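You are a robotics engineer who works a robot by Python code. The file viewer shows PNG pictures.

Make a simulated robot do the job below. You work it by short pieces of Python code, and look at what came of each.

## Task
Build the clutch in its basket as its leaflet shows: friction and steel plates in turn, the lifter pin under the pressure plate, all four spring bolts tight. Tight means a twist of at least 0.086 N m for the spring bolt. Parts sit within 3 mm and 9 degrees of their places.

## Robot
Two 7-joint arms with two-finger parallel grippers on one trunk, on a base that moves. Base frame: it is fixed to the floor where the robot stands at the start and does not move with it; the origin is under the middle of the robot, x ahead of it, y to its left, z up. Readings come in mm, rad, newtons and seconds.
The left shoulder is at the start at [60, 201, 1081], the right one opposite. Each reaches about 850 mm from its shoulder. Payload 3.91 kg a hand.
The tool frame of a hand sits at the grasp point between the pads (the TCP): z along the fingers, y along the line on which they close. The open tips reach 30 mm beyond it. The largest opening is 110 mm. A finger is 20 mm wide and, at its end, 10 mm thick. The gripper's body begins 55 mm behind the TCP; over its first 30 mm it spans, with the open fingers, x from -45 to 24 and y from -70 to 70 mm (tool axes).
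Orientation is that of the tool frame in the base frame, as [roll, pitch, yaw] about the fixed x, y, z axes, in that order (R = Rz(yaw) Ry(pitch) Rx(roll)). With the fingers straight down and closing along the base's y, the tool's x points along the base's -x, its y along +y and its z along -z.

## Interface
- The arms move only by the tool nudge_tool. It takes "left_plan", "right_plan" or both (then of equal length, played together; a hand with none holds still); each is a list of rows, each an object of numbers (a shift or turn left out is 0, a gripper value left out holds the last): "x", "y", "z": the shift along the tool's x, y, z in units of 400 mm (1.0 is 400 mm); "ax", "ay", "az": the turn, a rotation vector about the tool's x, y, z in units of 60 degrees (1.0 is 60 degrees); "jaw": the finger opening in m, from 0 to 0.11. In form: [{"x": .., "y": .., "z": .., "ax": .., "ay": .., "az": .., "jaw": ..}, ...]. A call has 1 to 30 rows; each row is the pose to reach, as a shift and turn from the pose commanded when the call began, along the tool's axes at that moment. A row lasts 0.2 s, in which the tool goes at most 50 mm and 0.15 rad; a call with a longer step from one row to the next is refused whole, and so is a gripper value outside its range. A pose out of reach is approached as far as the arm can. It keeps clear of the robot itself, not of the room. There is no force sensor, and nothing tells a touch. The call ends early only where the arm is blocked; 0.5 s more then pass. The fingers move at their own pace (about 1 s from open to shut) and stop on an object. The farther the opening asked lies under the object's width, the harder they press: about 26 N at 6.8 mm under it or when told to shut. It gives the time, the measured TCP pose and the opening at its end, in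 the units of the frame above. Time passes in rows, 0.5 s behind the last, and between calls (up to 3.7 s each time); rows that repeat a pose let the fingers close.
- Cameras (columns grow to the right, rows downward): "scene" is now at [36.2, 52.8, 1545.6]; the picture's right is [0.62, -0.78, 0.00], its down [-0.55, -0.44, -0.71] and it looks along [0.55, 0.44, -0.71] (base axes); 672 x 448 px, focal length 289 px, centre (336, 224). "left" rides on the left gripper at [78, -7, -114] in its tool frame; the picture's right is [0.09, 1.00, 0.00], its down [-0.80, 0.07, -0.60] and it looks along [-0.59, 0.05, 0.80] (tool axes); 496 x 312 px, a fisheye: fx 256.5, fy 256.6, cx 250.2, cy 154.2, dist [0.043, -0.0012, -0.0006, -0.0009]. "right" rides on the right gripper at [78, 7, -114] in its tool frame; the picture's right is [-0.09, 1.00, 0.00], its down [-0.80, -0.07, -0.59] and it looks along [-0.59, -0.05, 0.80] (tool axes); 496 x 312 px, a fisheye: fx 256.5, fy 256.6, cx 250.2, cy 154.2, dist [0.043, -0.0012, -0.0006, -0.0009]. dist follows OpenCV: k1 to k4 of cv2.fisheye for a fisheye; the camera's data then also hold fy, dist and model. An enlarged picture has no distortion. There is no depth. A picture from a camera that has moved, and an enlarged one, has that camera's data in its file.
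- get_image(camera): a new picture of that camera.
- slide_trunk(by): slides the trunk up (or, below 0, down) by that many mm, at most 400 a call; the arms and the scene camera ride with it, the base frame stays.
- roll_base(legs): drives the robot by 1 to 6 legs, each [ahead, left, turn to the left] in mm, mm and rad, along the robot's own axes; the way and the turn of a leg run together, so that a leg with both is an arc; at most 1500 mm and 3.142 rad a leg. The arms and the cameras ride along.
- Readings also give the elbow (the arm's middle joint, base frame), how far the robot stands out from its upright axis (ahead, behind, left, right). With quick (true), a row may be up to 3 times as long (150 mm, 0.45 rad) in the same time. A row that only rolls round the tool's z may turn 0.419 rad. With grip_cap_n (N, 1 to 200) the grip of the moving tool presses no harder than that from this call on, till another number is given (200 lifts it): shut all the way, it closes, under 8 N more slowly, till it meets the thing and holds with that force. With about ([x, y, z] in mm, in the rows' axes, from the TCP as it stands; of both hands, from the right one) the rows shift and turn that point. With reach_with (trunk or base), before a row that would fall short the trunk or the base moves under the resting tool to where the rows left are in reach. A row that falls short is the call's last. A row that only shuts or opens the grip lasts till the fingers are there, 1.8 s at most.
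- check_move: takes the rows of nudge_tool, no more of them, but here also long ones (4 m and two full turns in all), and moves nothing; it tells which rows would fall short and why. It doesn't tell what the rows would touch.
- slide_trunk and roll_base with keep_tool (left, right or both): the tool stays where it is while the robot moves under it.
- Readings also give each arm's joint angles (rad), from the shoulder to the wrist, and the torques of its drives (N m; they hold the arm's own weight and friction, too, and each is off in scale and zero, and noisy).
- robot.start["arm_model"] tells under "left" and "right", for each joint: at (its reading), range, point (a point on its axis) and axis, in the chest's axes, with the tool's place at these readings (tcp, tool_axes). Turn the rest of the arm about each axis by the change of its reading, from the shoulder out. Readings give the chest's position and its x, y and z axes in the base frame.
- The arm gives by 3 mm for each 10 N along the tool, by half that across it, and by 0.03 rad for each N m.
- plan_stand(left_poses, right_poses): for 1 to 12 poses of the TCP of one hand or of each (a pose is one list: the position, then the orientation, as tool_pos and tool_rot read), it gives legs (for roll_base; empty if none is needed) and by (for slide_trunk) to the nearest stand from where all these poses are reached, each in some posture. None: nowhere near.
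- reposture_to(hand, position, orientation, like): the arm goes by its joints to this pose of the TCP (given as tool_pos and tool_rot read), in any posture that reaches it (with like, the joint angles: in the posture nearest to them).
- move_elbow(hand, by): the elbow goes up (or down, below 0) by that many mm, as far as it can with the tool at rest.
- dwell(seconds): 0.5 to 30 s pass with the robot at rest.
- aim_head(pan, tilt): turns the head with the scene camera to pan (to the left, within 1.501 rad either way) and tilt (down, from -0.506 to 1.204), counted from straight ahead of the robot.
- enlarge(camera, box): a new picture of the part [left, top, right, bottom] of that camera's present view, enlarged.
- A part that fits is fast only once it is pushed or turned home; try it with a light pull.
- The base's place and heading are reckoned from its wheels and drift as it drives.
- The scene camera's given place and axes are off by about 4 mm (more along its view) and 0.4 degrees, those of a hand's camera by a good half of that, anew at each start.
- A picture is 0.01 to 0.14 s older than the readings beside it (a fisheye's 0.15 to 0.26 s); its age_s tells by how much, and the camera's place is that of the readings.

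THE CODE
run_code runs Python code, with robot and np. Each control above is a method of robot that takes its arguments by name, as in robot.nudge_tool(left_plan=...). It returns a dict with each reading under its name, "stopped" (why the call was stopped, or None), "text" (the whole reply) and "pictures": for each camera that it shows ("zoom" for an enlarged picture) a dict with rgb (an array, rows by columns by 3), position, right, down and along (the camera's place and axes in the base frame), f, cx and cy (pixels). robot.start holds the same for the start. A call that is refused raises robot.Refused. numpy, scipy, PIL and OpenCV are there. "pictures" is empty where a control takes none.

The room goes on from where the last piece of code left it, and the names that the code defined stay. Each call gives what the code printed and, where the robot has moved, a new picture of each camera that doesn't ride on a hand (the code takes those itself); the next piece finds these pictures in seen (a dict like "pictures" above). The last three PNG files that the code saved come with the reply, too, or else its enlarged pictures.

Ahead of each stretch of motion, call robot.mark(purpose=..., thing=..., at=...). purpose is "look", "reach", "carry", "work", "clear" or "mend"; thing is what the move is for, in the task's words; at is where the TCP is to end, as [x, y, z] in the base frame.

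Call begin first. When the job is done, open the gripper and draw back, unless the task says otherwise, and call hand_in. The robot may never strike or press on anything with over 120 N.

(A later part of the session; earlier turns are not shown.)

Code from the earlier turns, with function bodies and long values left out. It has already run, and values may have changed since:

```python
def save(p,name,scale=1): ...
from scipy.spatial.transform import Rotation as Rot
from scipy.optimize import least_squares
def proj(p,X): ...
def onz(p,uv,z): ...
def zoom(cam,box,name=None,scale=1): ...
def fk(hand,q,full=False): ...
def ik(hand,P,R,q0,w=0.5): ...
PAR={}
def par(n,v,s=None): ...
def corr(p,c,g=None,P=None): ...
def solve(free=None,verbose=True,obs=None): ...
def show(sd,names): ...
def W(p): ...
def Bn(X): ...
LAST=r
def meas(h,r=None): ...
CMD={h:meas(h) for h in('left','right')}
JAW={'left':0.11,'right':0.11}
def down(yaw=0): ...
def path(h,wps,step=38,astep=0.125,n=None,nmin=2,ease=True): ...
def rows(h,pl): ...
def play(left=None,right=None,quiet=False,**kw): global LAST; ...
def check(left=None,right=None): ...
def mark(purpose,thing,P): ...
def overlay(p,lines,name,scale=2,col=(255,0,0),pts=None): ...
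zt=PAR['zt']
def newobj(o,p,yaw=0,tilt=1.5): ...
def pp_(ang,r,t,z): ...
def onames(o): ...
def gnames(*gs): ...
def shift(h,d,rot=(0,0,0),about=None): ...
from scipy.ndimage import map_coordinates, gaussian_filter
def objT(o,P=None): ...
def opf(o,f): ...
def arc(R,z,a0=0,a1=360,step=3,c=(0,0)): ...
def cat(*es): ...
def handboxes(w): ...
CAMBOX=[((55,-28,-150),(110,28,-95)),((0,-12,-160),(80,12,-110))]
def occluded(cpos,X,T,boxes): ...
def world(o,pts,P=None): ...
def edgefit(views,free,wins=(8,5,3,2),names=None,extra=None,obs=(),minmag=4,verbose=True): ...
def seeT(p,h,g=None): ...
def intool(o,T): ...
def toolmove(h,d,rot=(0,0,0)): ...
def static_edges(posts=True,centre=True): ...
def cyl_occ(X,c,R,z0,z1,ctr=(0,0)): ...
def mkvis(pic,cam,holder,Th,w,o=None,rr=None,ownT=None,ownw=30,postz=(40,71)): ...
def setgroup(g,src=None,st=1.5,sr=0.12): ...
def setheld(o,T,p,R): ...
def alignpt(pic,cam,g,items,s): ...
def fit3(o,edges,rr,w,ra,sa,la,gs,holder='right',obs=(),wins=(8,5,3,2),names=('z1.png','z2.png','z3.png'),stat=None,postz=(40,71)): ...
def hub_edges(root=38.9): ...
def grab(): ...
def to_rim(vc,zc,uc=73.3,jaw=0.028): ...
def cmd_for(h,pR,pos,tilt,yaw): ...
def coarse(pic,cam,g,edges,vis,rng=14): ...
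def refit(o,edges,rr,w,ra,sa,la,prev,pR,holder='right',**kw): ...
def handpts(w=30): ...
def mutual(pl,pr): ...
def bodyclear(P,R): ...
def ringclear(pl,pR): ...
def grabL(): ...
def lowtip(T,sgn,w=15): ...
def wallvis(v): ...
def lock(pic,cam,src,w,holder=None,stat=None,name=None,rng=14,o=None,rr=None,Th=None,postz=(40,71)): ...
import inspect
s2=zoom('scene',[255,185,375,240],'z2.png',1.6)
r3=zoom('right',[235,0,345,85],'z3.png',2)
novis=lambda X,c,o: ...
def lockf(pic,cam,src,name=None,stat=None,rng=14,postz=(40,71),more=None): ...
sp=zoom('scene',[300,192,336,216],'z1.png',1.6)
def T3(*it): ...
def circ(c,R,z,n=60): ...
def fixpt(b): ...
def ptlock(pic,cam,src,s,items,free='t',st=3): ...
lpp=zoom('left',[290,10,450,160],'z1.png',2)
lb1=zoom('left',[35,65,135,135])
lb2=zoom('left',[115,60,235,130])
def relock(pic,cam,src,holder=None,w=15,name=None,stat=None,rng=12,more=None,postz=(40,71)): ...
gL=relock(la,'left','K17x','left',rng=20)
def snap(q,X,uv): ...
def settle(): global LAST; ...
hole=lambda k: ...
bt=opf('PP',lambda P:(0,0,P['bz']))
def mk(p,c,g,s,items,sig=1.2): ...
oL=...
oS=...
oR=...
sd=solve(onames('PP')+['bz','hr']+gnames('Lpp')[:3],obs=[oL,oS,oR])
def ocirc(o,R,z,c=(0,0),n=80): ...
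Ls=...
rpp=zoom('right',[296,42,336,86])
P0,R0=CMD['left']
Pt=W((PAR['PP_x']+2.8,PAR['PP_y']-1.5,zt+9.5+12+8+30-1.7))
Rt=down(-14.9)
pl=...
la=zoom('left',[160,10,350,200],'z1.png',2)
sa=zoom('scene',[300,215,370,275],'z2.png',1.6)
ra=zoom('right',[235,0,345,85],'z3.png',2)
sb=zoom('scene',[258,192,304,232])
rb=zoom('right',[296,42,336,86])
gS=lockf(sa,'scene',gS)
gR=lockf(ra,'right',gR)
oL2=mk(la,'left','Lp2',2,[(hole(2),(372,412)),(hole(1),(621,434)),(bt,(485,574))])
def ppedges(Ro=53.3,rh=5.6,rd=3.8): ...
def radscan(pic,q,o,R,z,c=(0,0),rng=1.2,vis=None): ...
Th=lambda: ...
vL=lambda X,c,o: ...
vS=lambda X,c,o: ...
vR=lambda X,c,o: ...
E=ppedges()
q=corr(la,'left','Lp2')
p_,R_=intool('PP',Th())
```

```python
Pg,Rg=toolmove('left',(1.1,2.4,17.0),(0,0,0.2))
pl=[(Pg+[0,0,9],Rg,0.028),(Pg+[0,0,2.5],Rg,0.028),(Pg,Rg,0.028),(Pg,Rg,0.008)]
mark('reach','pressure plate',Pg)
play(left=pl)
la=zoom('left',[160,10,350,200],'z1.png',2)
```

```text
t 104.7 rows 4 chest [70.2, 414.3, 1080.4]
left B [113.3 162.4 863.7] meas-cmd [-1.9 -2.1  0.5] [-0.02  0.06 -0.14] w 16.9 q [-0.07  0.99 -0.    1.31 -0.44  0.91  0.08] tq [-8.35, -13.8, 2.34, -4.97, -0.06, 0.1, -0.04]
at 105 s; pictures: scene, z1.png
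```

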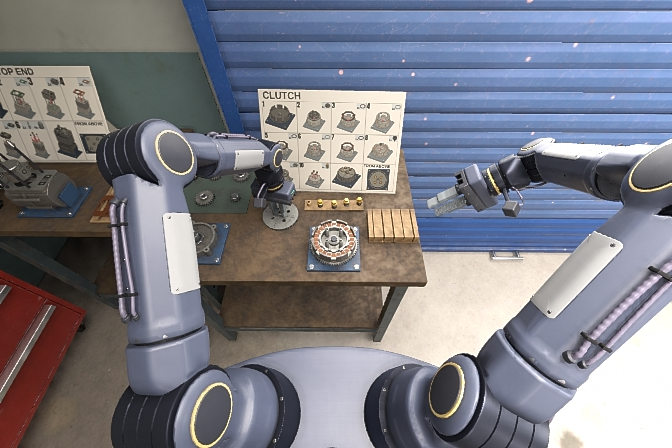

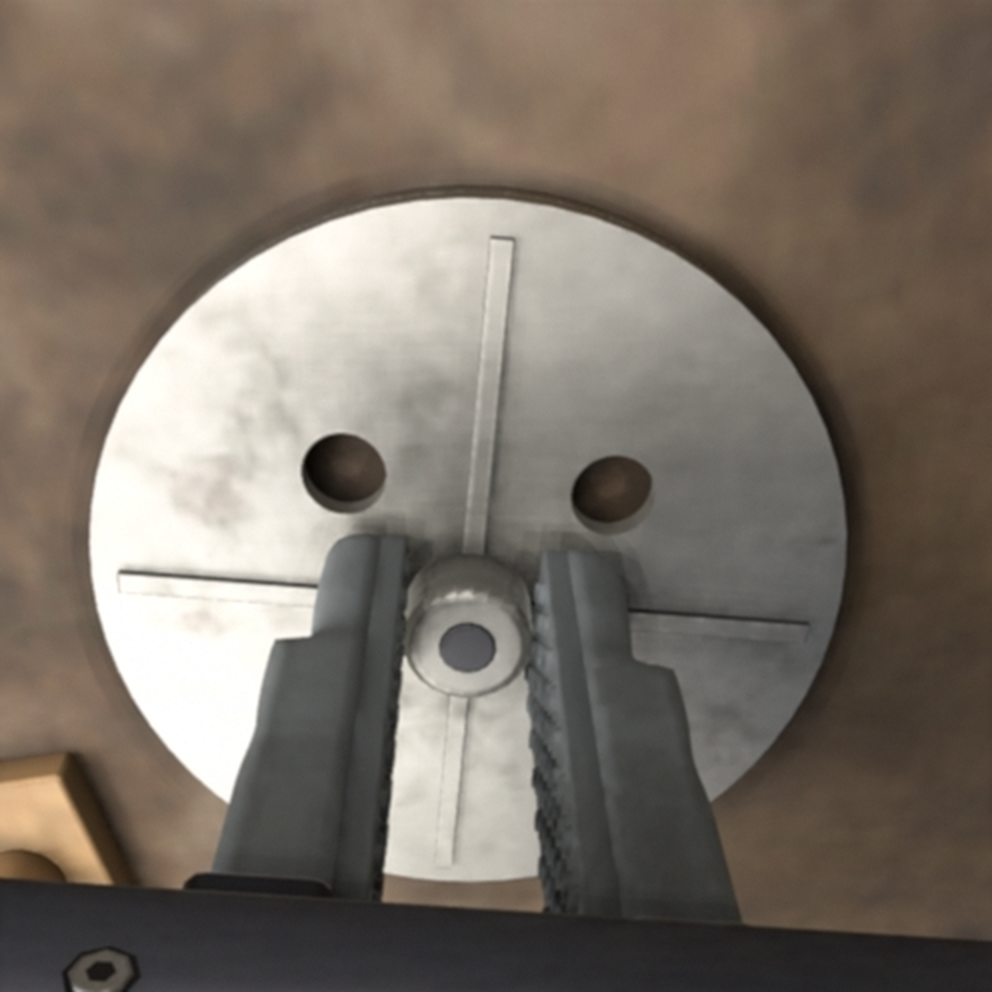

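```python
P0,R0=CMD['left']
Pt=W((0.3+1.0,0.05-1.0,zt+80.0+33-2.0)); Rt=down(0)
pl=path('left',[(P0+[0,0,22],R0),(W((92,132,zt+108)),down(-11)),(W((45,64,zt+135)),down(-4)),(W((7,7,zt+131)),Rt),(Pt,Rt)],step=30)
print([np.round(Bn(p[0])-[0,0,zt+33]).tolist() for p in pl]); check(left=pl)
mark('carry','pressure plate',W((0,0,zt+95)))
play(left=pl); settle()
la=zoom('left',[140,0,370,215],'z1.png',2); sa=zoom('scene',[300,210,370,272],'z2.png',1.6); ra=zoom('right',[235,0,345,85],'z3.png',2)
```

```text
[[115.0, 165.0, 18.0], [114.0, 163.0, 38.0], [103.0, 148.0, 61.0], [90.0, 129.0, 77.0], [75.0, 108.0, 90.0], [59.0, 85.0, 99.0], [43.0, 61.0, 102.0], [26.0, 35.0, 101.0], [10.0, 12.0, 99.0], [3.0, 2.0, 89.0], [1.0, -1.0, 78.0]]
left 11 every row is in reach
t 107.3 rows 11 chest [70.1, 413.9, 1080.4]
left B [ -0.5  -2.5 934.1] meas-cmd [-1.8 -1.5  0.7] [-0.21  0.46  0.29] w 16.9 q [-0.51  0.84 -0.04  1.61 -0.35  0.89  0.73] tq [-6.75, -12.62, 2.29, -4.85, -0.06, -0.07, -0.04]
at 108 s; pictures: scene, z1.png, z2.png, z3.png
```

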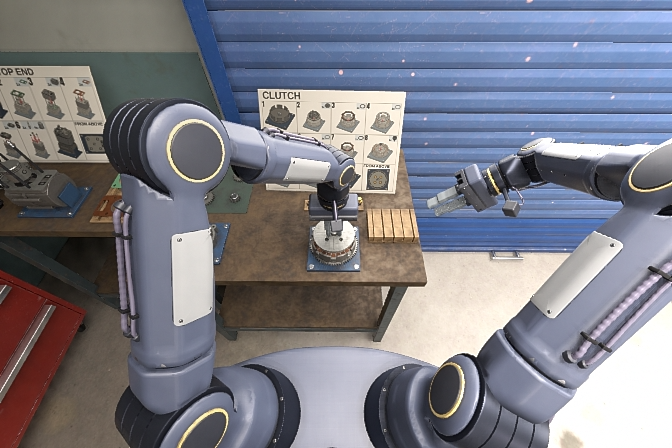

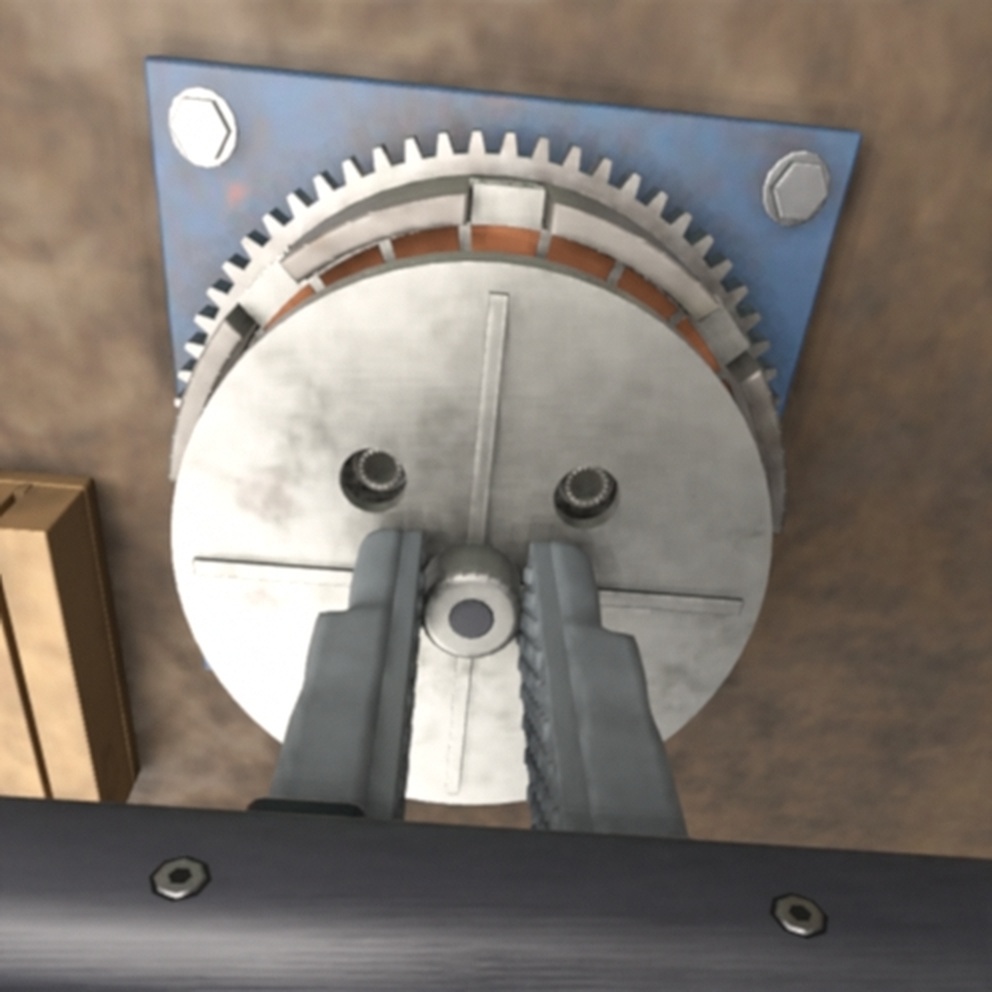

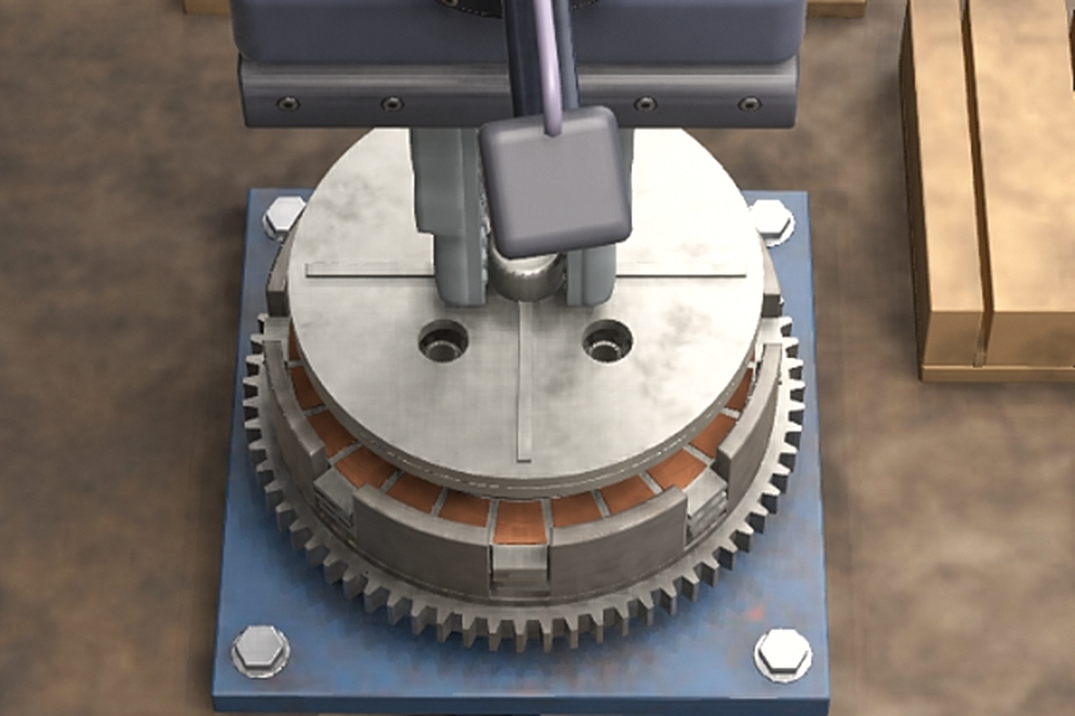

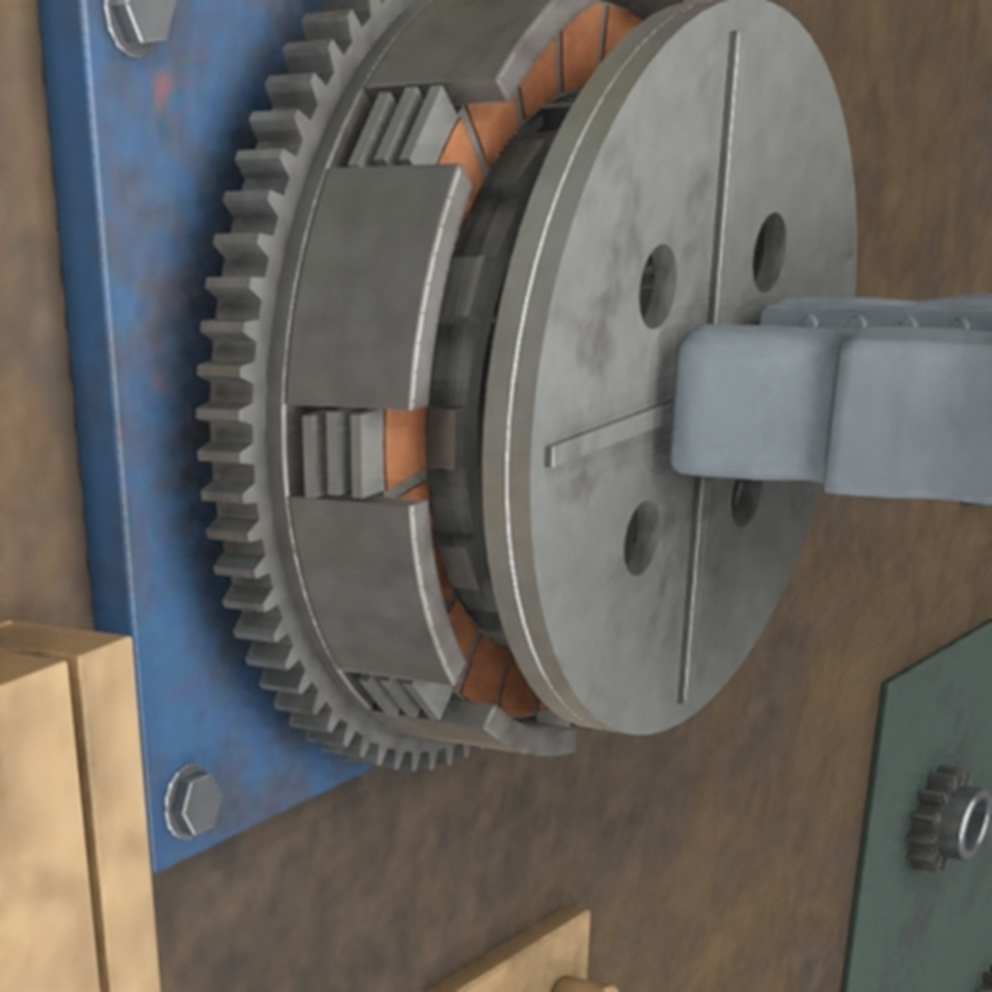

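```python
E=ppedges(53.33,5.6,3.88)
stat2=static_edges(False,False)
pR=(np.array([0.,0,33.0]),np.diag([-1.,1,-1]))
gsP,pR=refit('PP',E,(0,55),17,la,sa,ra,(gL,gS,gR),pR,holder='left',stat=stat2,postz=None)
q=corr(la,'left',gsP[0])
for uv in((378,467),(586,486)): print('post by left cam',Bn(onz(q,np.array(uv)/2,zt+71.4)))
for k in (2,1): print('hole',Bn(hole(k)(PAR)))
```

```text
R30x/None n=83 med=0.46px; R30x/PP n=129 med=0.24px; S30x/None n=134 med=0.44px; S30x/PP n=64 med=0.25px; L30x/None n=69 med=0.31px; L30x/PP n=156 med=0.24px
PP_x=-0.00±0.06, PP_y=-0.85±0.06, PP_z=77.82±0.09, PP_rx=-0.31±0.10, PP_ry=0.36±0.07, PP_a=0.27±0.11
in tool [-1.39   0.092 33.083] [ 0.031 -0.309 -0.258] tool [ -1.005  -0.777 933.319] tip z 80.92
post by left cam [-18.072 -18.81  893.8  ]
post by left cam [-17.852  17.805 893.8  ]
hole [-18.174 -19.194 900.435]
hole [-18.349  17.328 900.238]
at 108 s; pictures: z1.png, z2.png, z3.png
```

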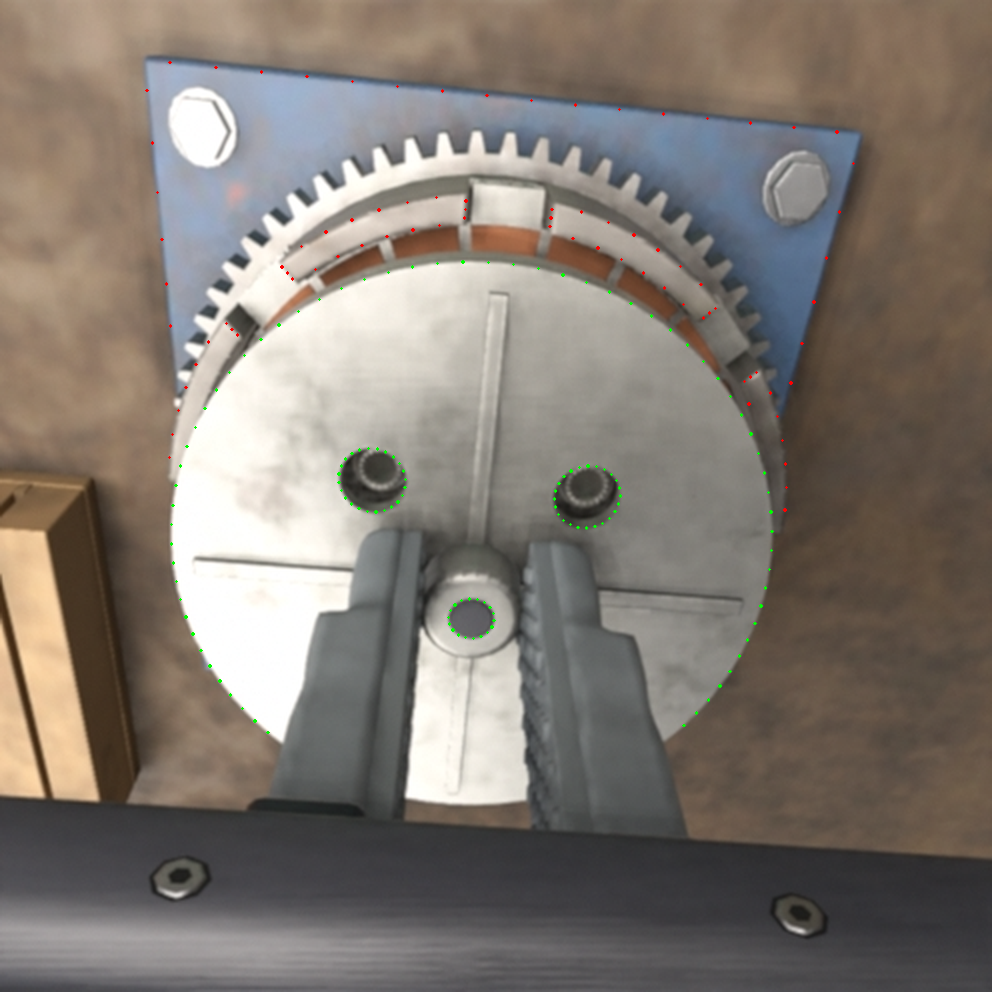

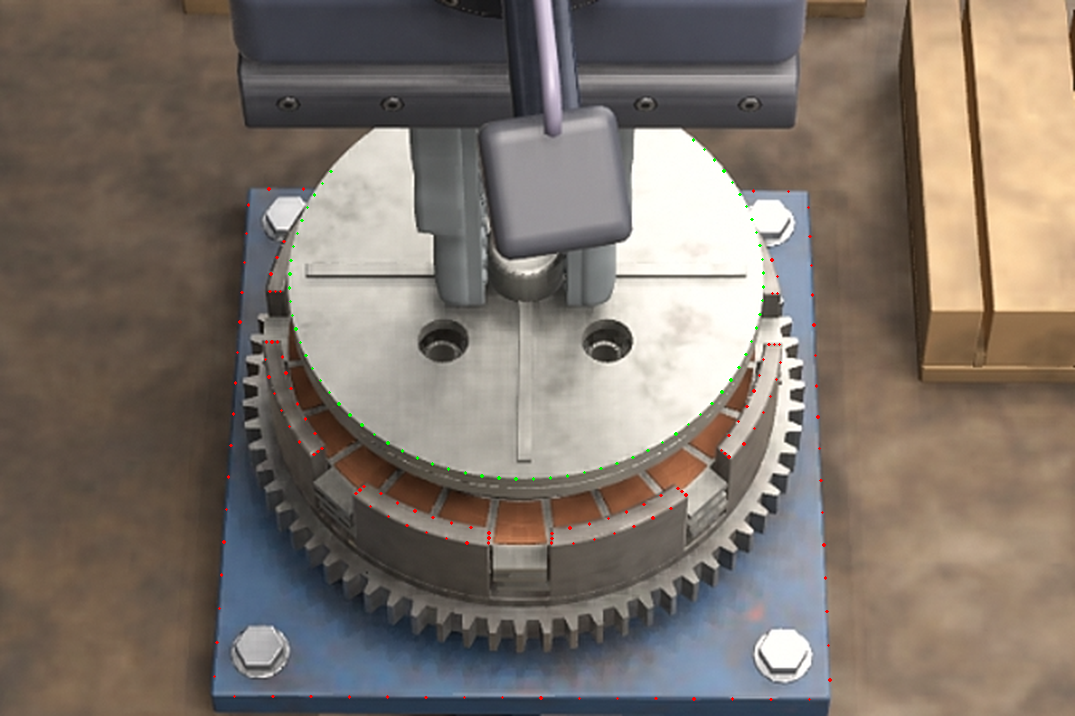

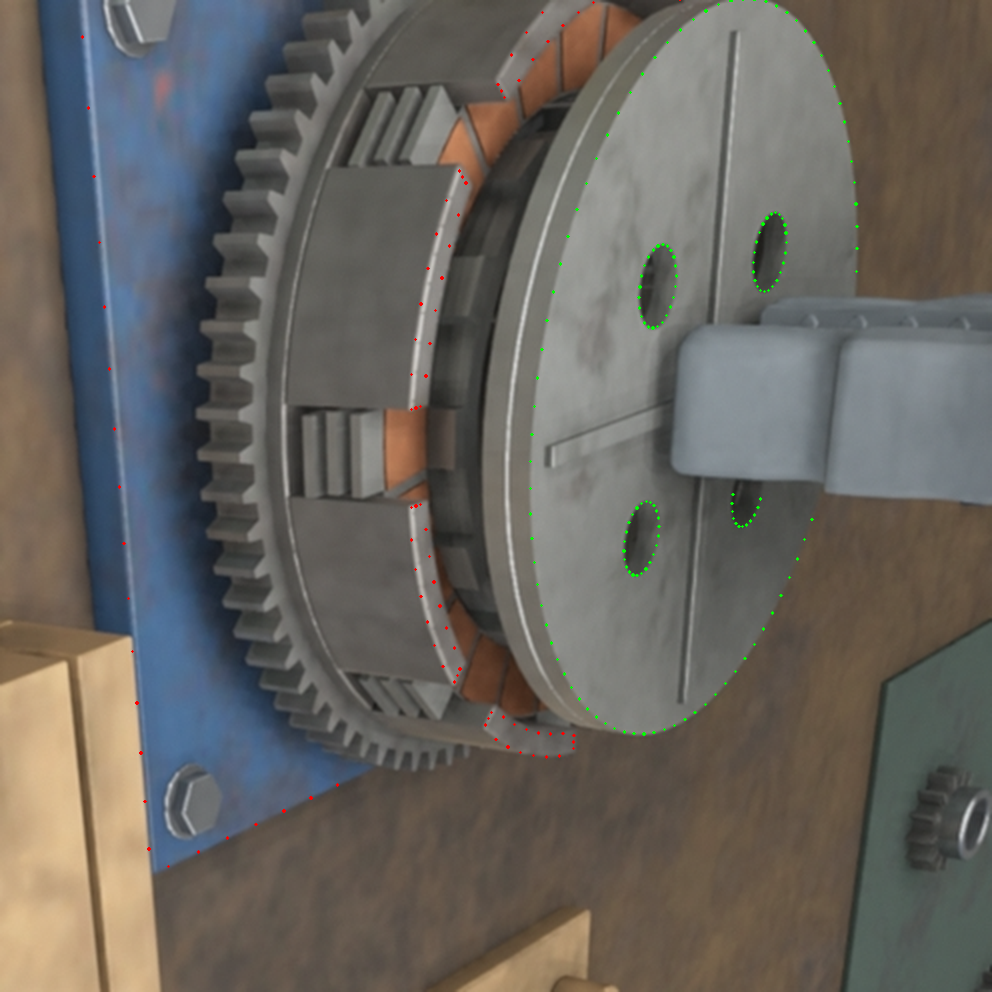

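```python
J=JAW['left']; z0=meas('left')[0][2]; t0=np.array(LAST['left_joint torques'])
Pt,Rt=shift('left',(0.35,0.5,-7.5),(0.2,-0.25,-0.15),about=objT('PP')[0])
play(left=[(Pt+[0,0,6],Rt,J),(Pt+[0,0,3.5],Rt,J),(Pt,Rt,J)])
dz=z0-meas('left')[0][2]; dt=np.array(LAST['left_joint torques'])-t0; print('went down',dz,dt.round(1))
if dz>6 and dt[3]<1.5:
    Pt,Rt=shift('left',(0,0,-10.5))
    play(left=[(Pt+[0,0,6],Rt,J),(Pt+[0,0,2.5],Rt,J),(Pt,Rt,J)])
    print('went down',z0-meas('left')[0][2],(np.array(LAST['left_joint torques'])-t0).round(1))
settle()
la=zoom('left',[140,0,370,215]); sa=zoom('scene',[300,210,370,272]); ra=zoom('right',[235,0,345,85])
gsP,pR2=refit('PP',E,(0,55),17,la,sa,ra,gsP,pR,holder='left',stat=stat2,postz=(55,71))
```

```text
t 108.7 rows 3 chest [70.1, 413.8, 1080.4]
left B [  1.2  -3.1 925.6] meas-cmd [-0.3 -2.6 -0.3] [ 0.18  0.31 -0.08] w 16.9 q [-0.52  0.86 -0.05  1.61 -0.37  0.88  0.73] tq [-6.54, -12.3, 2.1, -5.53, -0.13, -0.05, -0.08]
went down 8.600000000000023 [-0.2  0.1 -0.2 -0.2 -0.1 -0.2  0. ]
t 109.6 rows 3 chest [70.1, 413.8, 1080.4]
left B [ -0.8  -3.4 915.3] meas-cmd [-2.3 -2.8 -0.1] [ 0.18  0.19 -0.19] w 16.9 q [-0.52  0.87 -0.05  1.62 -0.37  0.85  0.74] tq [-6.67, -12.11, 2.06, -4.31, -0.02, 0.08, -0.03]
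went down 18.90000000000009 [-0.3  0.3 -0.2  1.   0.  -0.   0. ]
R31x/None n=134 med=0.40px; R31x/PP n=104 med=0.31px; S31x/None n=150 med=0.30px; S31x/PP n=63 med=0.29px; L31x/None n=103 med=0.44px; L31x/PP n=121 med=0.24px
PP_x=-0.04±0.04, PP_y=-0.35±0.05, PP_z=60.15±0.06, PP_rx=0.28±0.08, PP_ry=-0.10±0.08, PP_a=-0.21±0.13
in tool [-1.447  0.07  33.4  ] [ 0.049 -0.247 -0.285] tool [ -1.404  -0.596 915.951] tip z 63.55
at 110 s; pictures: scene, z1.png, z2.png, z3.png
```

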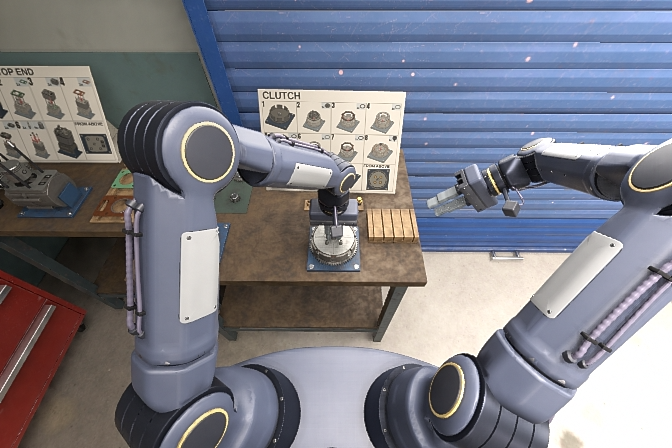

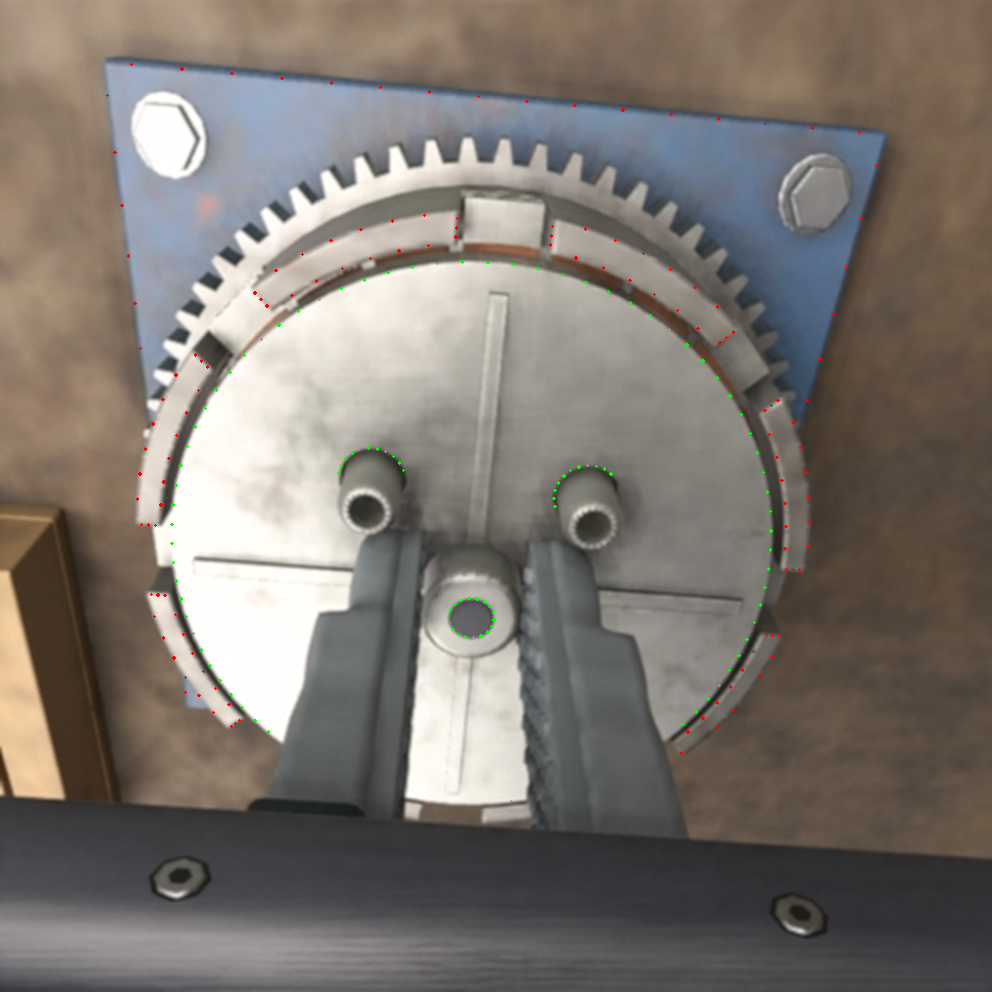

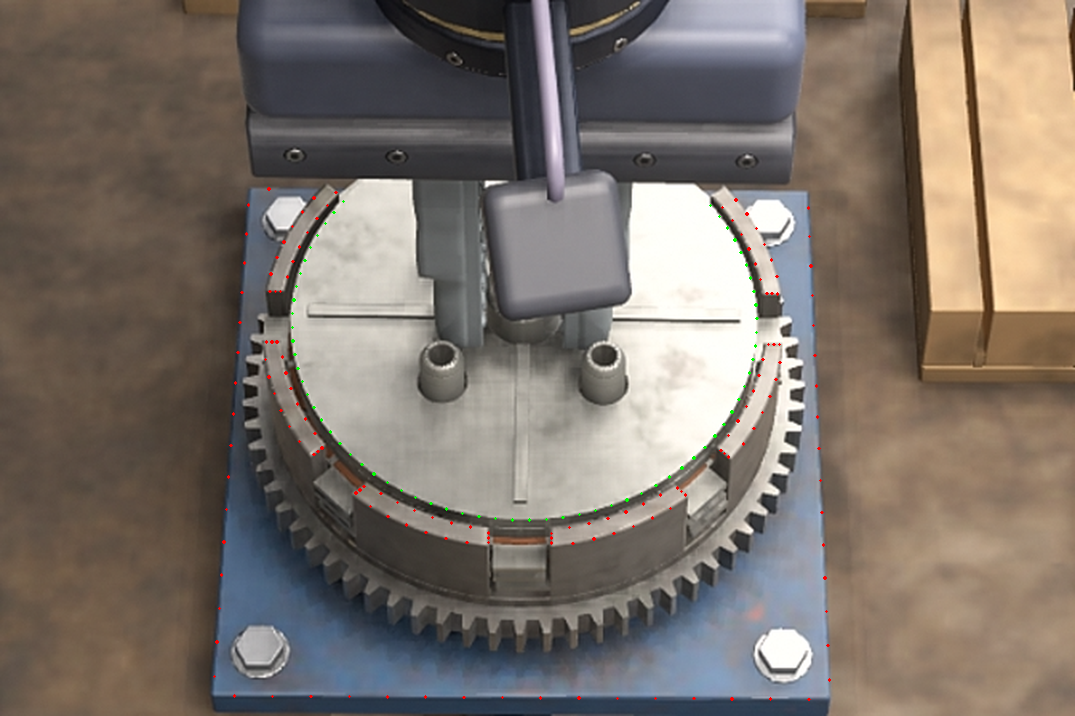

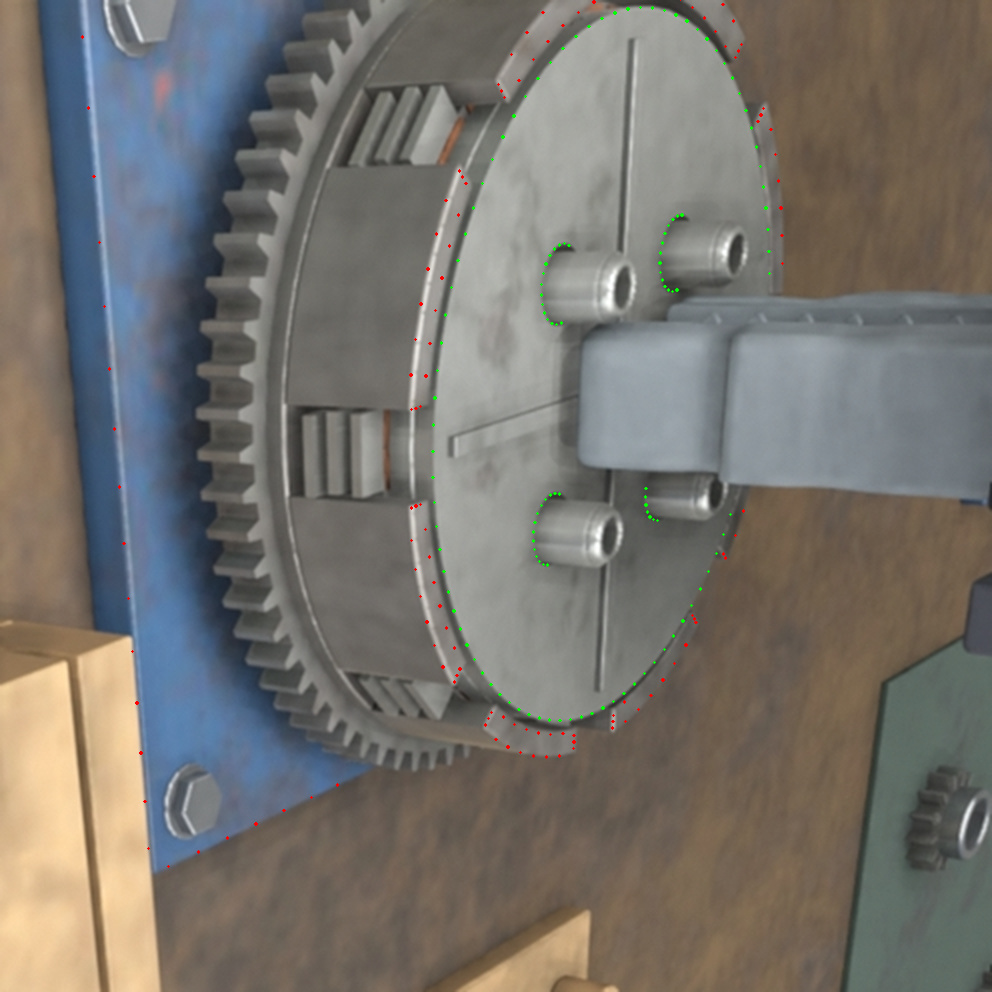

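```python
edgefit([(lpp,'left','Lpp',[('PP0',E)],None)],gnames('Lpp'),wins=(8,5,3,2)) if 'PP0_x' in PAR else None
newobj('PP0',(113.68,163.56,8.66),-15.02,0.3)
edgefit([(lpp,'left','Lpp',[('PP0',E)],None)],gnames('Lpp'),wins=(8,5,3,2)); print([round(PAR[n],2) for n in gnames('Lpp')])
save(lb1,'z1.png',2); save(lb2,'z2.png',2)
qs=corr(sp,'scene','K21x')
for vs in([(607,231),(647,266),(632,308),(578,317),(538,284),(554,240)],[(977,256),(1009,296),(986,333),(929,335),(898,299),(921,258)]):
    X=np.array([Bn(onz(qs,np.array(v)/1.6,zt+34.0)) for v in vs]); c=X.mean(0); d=X-c
    print(c[:2],np.hypot(d[:,0],d[:,1]).round(2),(np.degrees(np.arctan2(d[:,1],d[:,0]))%60).round(1))
```

```text
Lpp/PP0 n=203 med=0.24px

[1.32, -2.19, -0.15, -0.01, -0.02, -0.14]
[147.89   44.161] [6.84 6.52 7.06 6.72 6.59 7.11] [47.8 41.6 43.3 47.4 43.6 42.5]
[144.85    1.452] [6.75 6.57 6.83 6.58 6.54 7.  ] [36.1 30.5 34.9 34.9 34.3 33.8]
at 110 s; pictures: z1.png, z2.png
```

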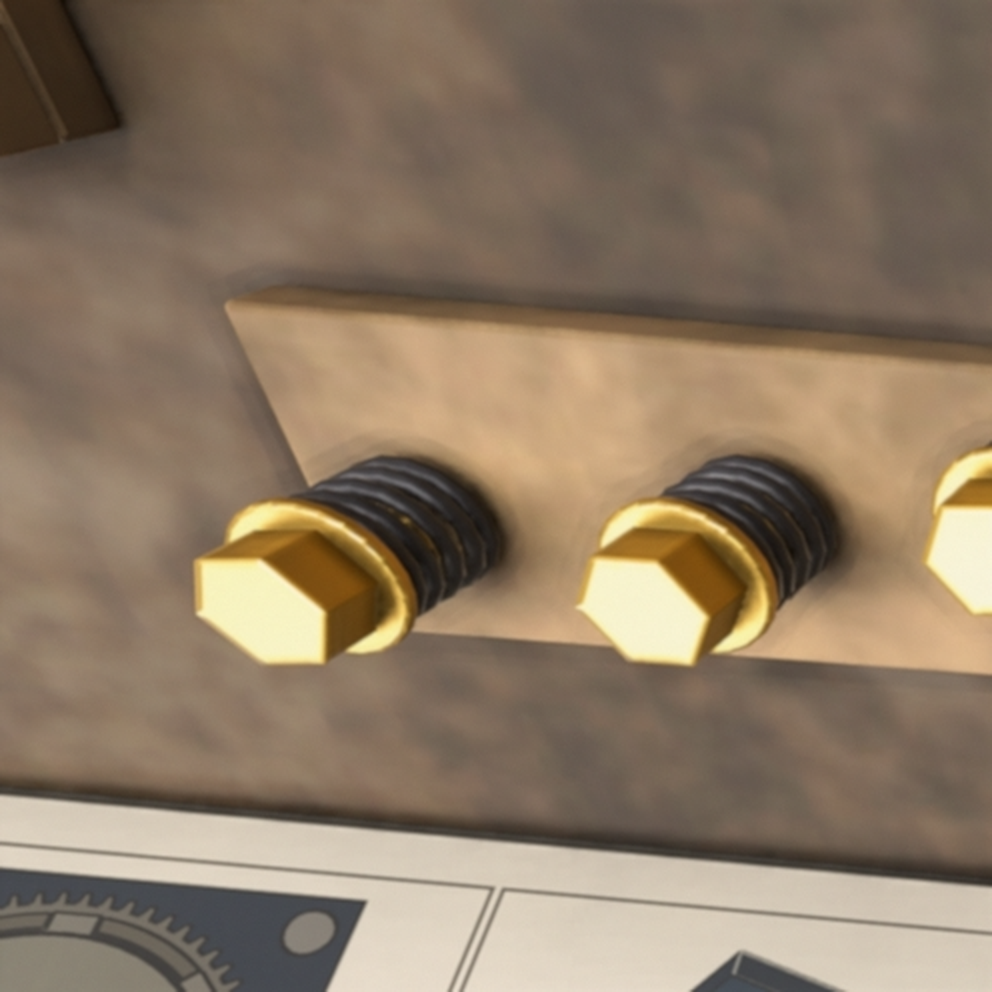

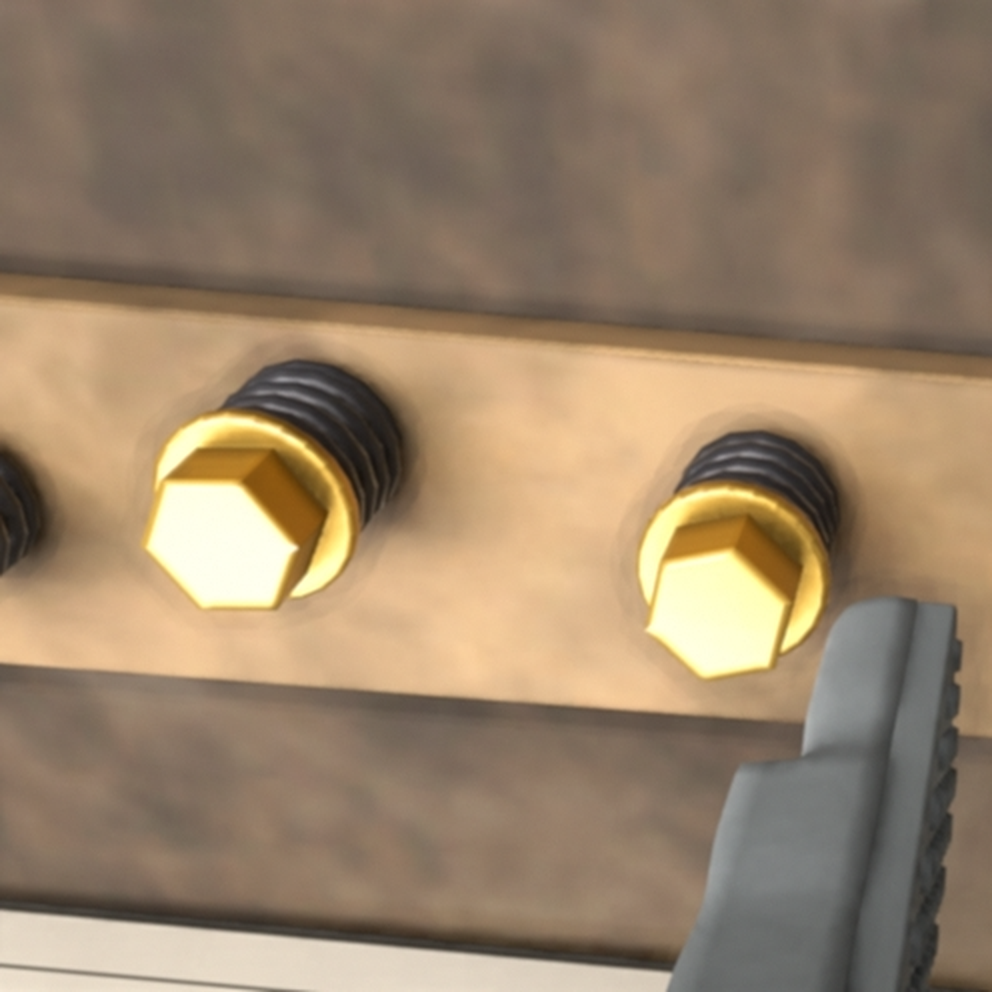

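```python
HV={1:(lb1,[(197,559),(262,559),(327,611),(327,663),(262,663),(197,612)],(938,235)),
2:(lb1,[(597,558),(661,561),(711,617),(694,664),(627,661),(579,606)],(820,243)),
3:(lb2,[(171,481),(243,481),(297,546),(277,608),(203,607),(147,543)],(711,262)),
4:(lb2,[(665,559),(735,548),(790,603),(775,668),(705,679),(648,629)],(584,254))}
BO={}
for k,(pic,vs,sc_) in HV.items():
    q=corr(pic,'left','Lpp'); t,r=T3((q,np.mean(vs,0),2),(corr(s2,'scene','K21x'),sc_,1.6))
    X=np.array([Bn(onz(q,np.array(v)/2,zt+33.6)) for v in vs]); c=X.mean(0); d=X-c
    ph=np.degrees(np.angle(np.exp(6j*np.arctan2(d[:,1],d[:,0])).sum()))/6%60
    BO[k]=(c[0],c[1],ph); print(k,t,r,c[:2].round(2),np.hypot(d[:,0],d[:,1]).mean().round(2),round(ph,1))
am=robot.start['arm_model']['left']
print(am if not isinstance(am,dict) else {k:(v if k!='joints' else [(j['at'],j['range']) for j in v]) for k,v in am.items()})
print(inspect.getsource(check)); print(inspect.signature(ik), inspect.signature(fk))
print(LAST['text'])
```

```text
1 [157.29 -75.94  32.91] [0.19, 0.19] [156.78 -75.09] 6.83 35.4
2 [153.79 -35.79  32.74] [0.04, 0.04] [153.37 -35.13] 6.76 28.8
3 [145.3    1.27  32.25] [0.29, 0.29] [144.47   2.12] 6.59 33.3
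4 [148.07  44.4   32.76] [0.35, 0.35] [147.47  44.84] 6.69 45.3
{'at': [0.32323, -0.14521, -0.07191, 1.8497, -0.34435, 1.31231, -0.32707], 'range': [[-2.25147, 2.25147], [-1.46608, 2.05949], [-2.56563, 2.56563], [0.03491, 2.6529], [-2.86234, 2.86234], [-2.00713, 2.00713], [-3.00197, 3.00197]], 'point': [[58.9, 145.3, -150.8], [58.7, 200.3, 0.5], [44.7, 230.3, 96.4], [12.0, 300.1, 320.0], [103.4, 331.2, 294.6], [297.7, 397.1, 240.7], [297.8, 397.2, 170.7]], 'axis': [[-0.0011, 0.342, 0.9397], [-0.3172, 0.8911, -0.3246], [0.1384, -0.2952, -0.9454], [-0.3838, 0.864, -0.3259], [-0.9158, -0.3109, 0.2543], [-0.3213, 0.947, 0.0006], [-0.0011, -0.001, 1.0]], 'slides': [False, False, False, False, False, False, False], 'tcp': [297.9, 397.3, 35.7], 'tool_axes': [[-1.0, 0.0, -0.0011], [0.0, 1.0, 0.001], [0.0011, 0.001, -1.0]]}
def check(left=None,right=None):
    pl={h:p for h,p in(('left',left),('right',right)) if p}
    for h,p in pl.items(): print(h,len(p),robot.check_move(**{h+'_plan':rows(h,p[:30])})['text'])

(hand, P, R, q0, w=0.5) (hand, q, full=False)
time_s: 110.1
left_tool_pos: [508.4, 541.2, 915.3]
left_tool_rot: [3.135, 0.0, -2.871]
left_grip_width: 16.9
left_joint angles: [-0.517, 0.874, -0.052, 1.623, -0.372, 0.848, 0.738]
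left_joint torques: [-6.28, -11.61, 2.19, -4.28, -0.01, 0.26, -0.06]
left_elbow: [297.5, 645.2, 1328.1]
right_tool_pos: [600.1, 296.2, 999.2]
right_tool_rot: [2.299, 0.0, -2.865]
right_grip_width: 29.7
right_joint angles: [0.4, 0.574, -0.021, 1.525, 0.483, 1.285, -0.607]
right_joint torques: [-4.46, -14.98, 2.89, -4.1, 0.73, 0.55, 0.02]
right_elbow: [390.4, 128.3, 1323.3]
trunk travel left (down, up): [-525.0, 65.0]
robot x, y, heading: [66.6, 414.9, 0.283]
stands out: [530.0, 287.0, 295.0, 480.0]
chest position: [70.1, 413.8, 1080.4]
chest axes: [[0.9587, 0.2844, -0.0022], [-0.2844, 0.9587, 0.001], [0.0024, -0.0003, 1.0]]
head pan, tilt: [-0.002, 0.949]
at 110 s; pictures: none, as the robot has not moved
```

```python
BO={1:(157.2,-75.6,35.4),2:(153.7,-35.6,28.8),3:(145.0,1.5,33.5),4:(147.9,44.4,45.0)}
q0=np.array(LAST['left_joint angles'])
for k,(u,v,ph) in BO.items():
    psi=ph+60
    for z in(26,100):
        P=W((u,v,zt+z+30)); mid=(CMD['left'][0]+[0,0,50],down(psi/2),0.02)
        print(k,z,robot.check_move(left_plan=rows('left',[mid,(P,down(psi),0.02)]))['text'][:200])
    print(ik('left',W((u,v,zt+56)),down(psi),q0+[0,0,0,0,0,0,1.6]))
```

```text
1 26 every row is in reach
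1 100 every row is in reach
(array([-0.207,  0.447, -0.099,  0.035, -0.664,  1.037,  1.486]), np.float64(475.02014305465985), np.float64(6.938893903907228e-18))
2 26 every row is in reach
2 100 every row is in reach
(array([-0.156,  0.431, -0.167,  0.035, -0.598,  1.029,  1.313]), np.float64(476.9843535267896), np.float64(6.516800987732552e-13))
3 26 every row is in reach
3 100 every row is in reach
(array([-0.112,  0.414, -0.26 ,  0.035, -0.512,  1.026,  1.34 ]), np.float64(477.62540208972433), np.float64(6.938893903907228e-18))
4 26 every row is in reach
4 100 every row is in reach
(array([-0.053,  0.41 , -0.702,  0.035, -0.061,  1.   ,  1.476]), np.float64(483.90606966744707), np.float64(1.9540542794960203e-11))
at 110 s; pictures: scene
```

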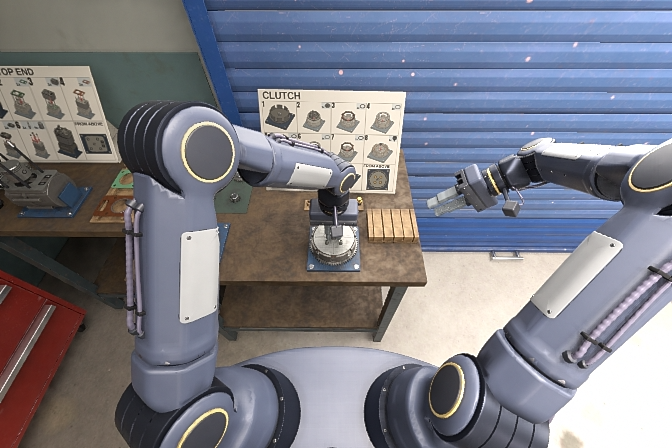

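```python
P0,R0=CMD['left']; J=JAW['left']
mark('work','pressure plate',P0-[0,0,2])
play(left=[(P0-[0,0,2],R0,J)])
mark('clear','pressure plate',P0+[0,0,30])
play(left=[(P0,R0,J),(P0,R0,0.026)],quiet=True)
u,v,ph=BO[4]; psi=ph+60
Pt=W((u+1.5,v-0.3,zt+41+30-0.8)); Rt=down(psi)
pl=path('left',[(P0+[0,0,26],R0,0.026),(W((45,14,zt+128)),down(33),0.025),(W((120,37,zt+110)),down(psi-22),0.023),(Pt,Rt,0.022)],step=30,astep=0.14)
print([np.round(Bn(p[0])-[0,0,zt+30]).tolist() for p in pl]); check(left=pl)
mark('reach','spring bolt',W((u,v,zt+56)))
play(left=pl); settle()
la=zoom('left',[200,45,330,175],'z1.png',2); sa=zoom('scene',[290,185,380,275],'z2.png',1.6); ra=zoom('right',[235,0,345,125],'z3.png',2)
```

```text
t 110.5 rows 1 chest [69.9, 413.7, 1080.5]
left B [ -0.9  -3.4 915.3] meas-cmd [-2.4 -2.8  1.9] [ 0.12  0.13 -0.14] w 16.9 q [-0.52  0.87 -0.05  1.62 -0.37  0.85  0.74] tq [-4.52, -10.99, 1.29, -3.08, -0.1, 0.24, -0.1]
[[2.0, -1.0, 76.0], [2.0, -0.0, 90.0], [8.0, 2.0, 94.0], [19.0, 5.0, 96.0], [33.0, 10.0, 98.0], [45.0, 14.0, 98.0], [57.0, 18.0, 97.0], [68.0, 22.0, 96.0], [81.0, 25.0, 94.0], [93.0, 29.0, 90.0], [105.0, 33.0, 86.0], [116.0, 36.0, 82.0], [127.0, 39.0, 74.0], [138.0, 42.0, 60.0], [146.0, 43.0, 46.0], [149.0, 44.0, 40.0]]
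left 16 every row is in reach
t 115.2 rows 16 chest [70.5, 413.5, 1081.1]
left B [147.8  43.  893.2] meas-cmd [-1.6 -1.1  0.6] [-0.21  0.34 -0.09] w 22.5 q [-0.47  1.19 -0.42  1.01  0.06  1.08  2.07] tq [-8.58, -15.64, -0.4, -5.88, -0.06, -0.11, -0.1]
at 116 s; pictures: scene, z1.png, z2.png, z3.png
```

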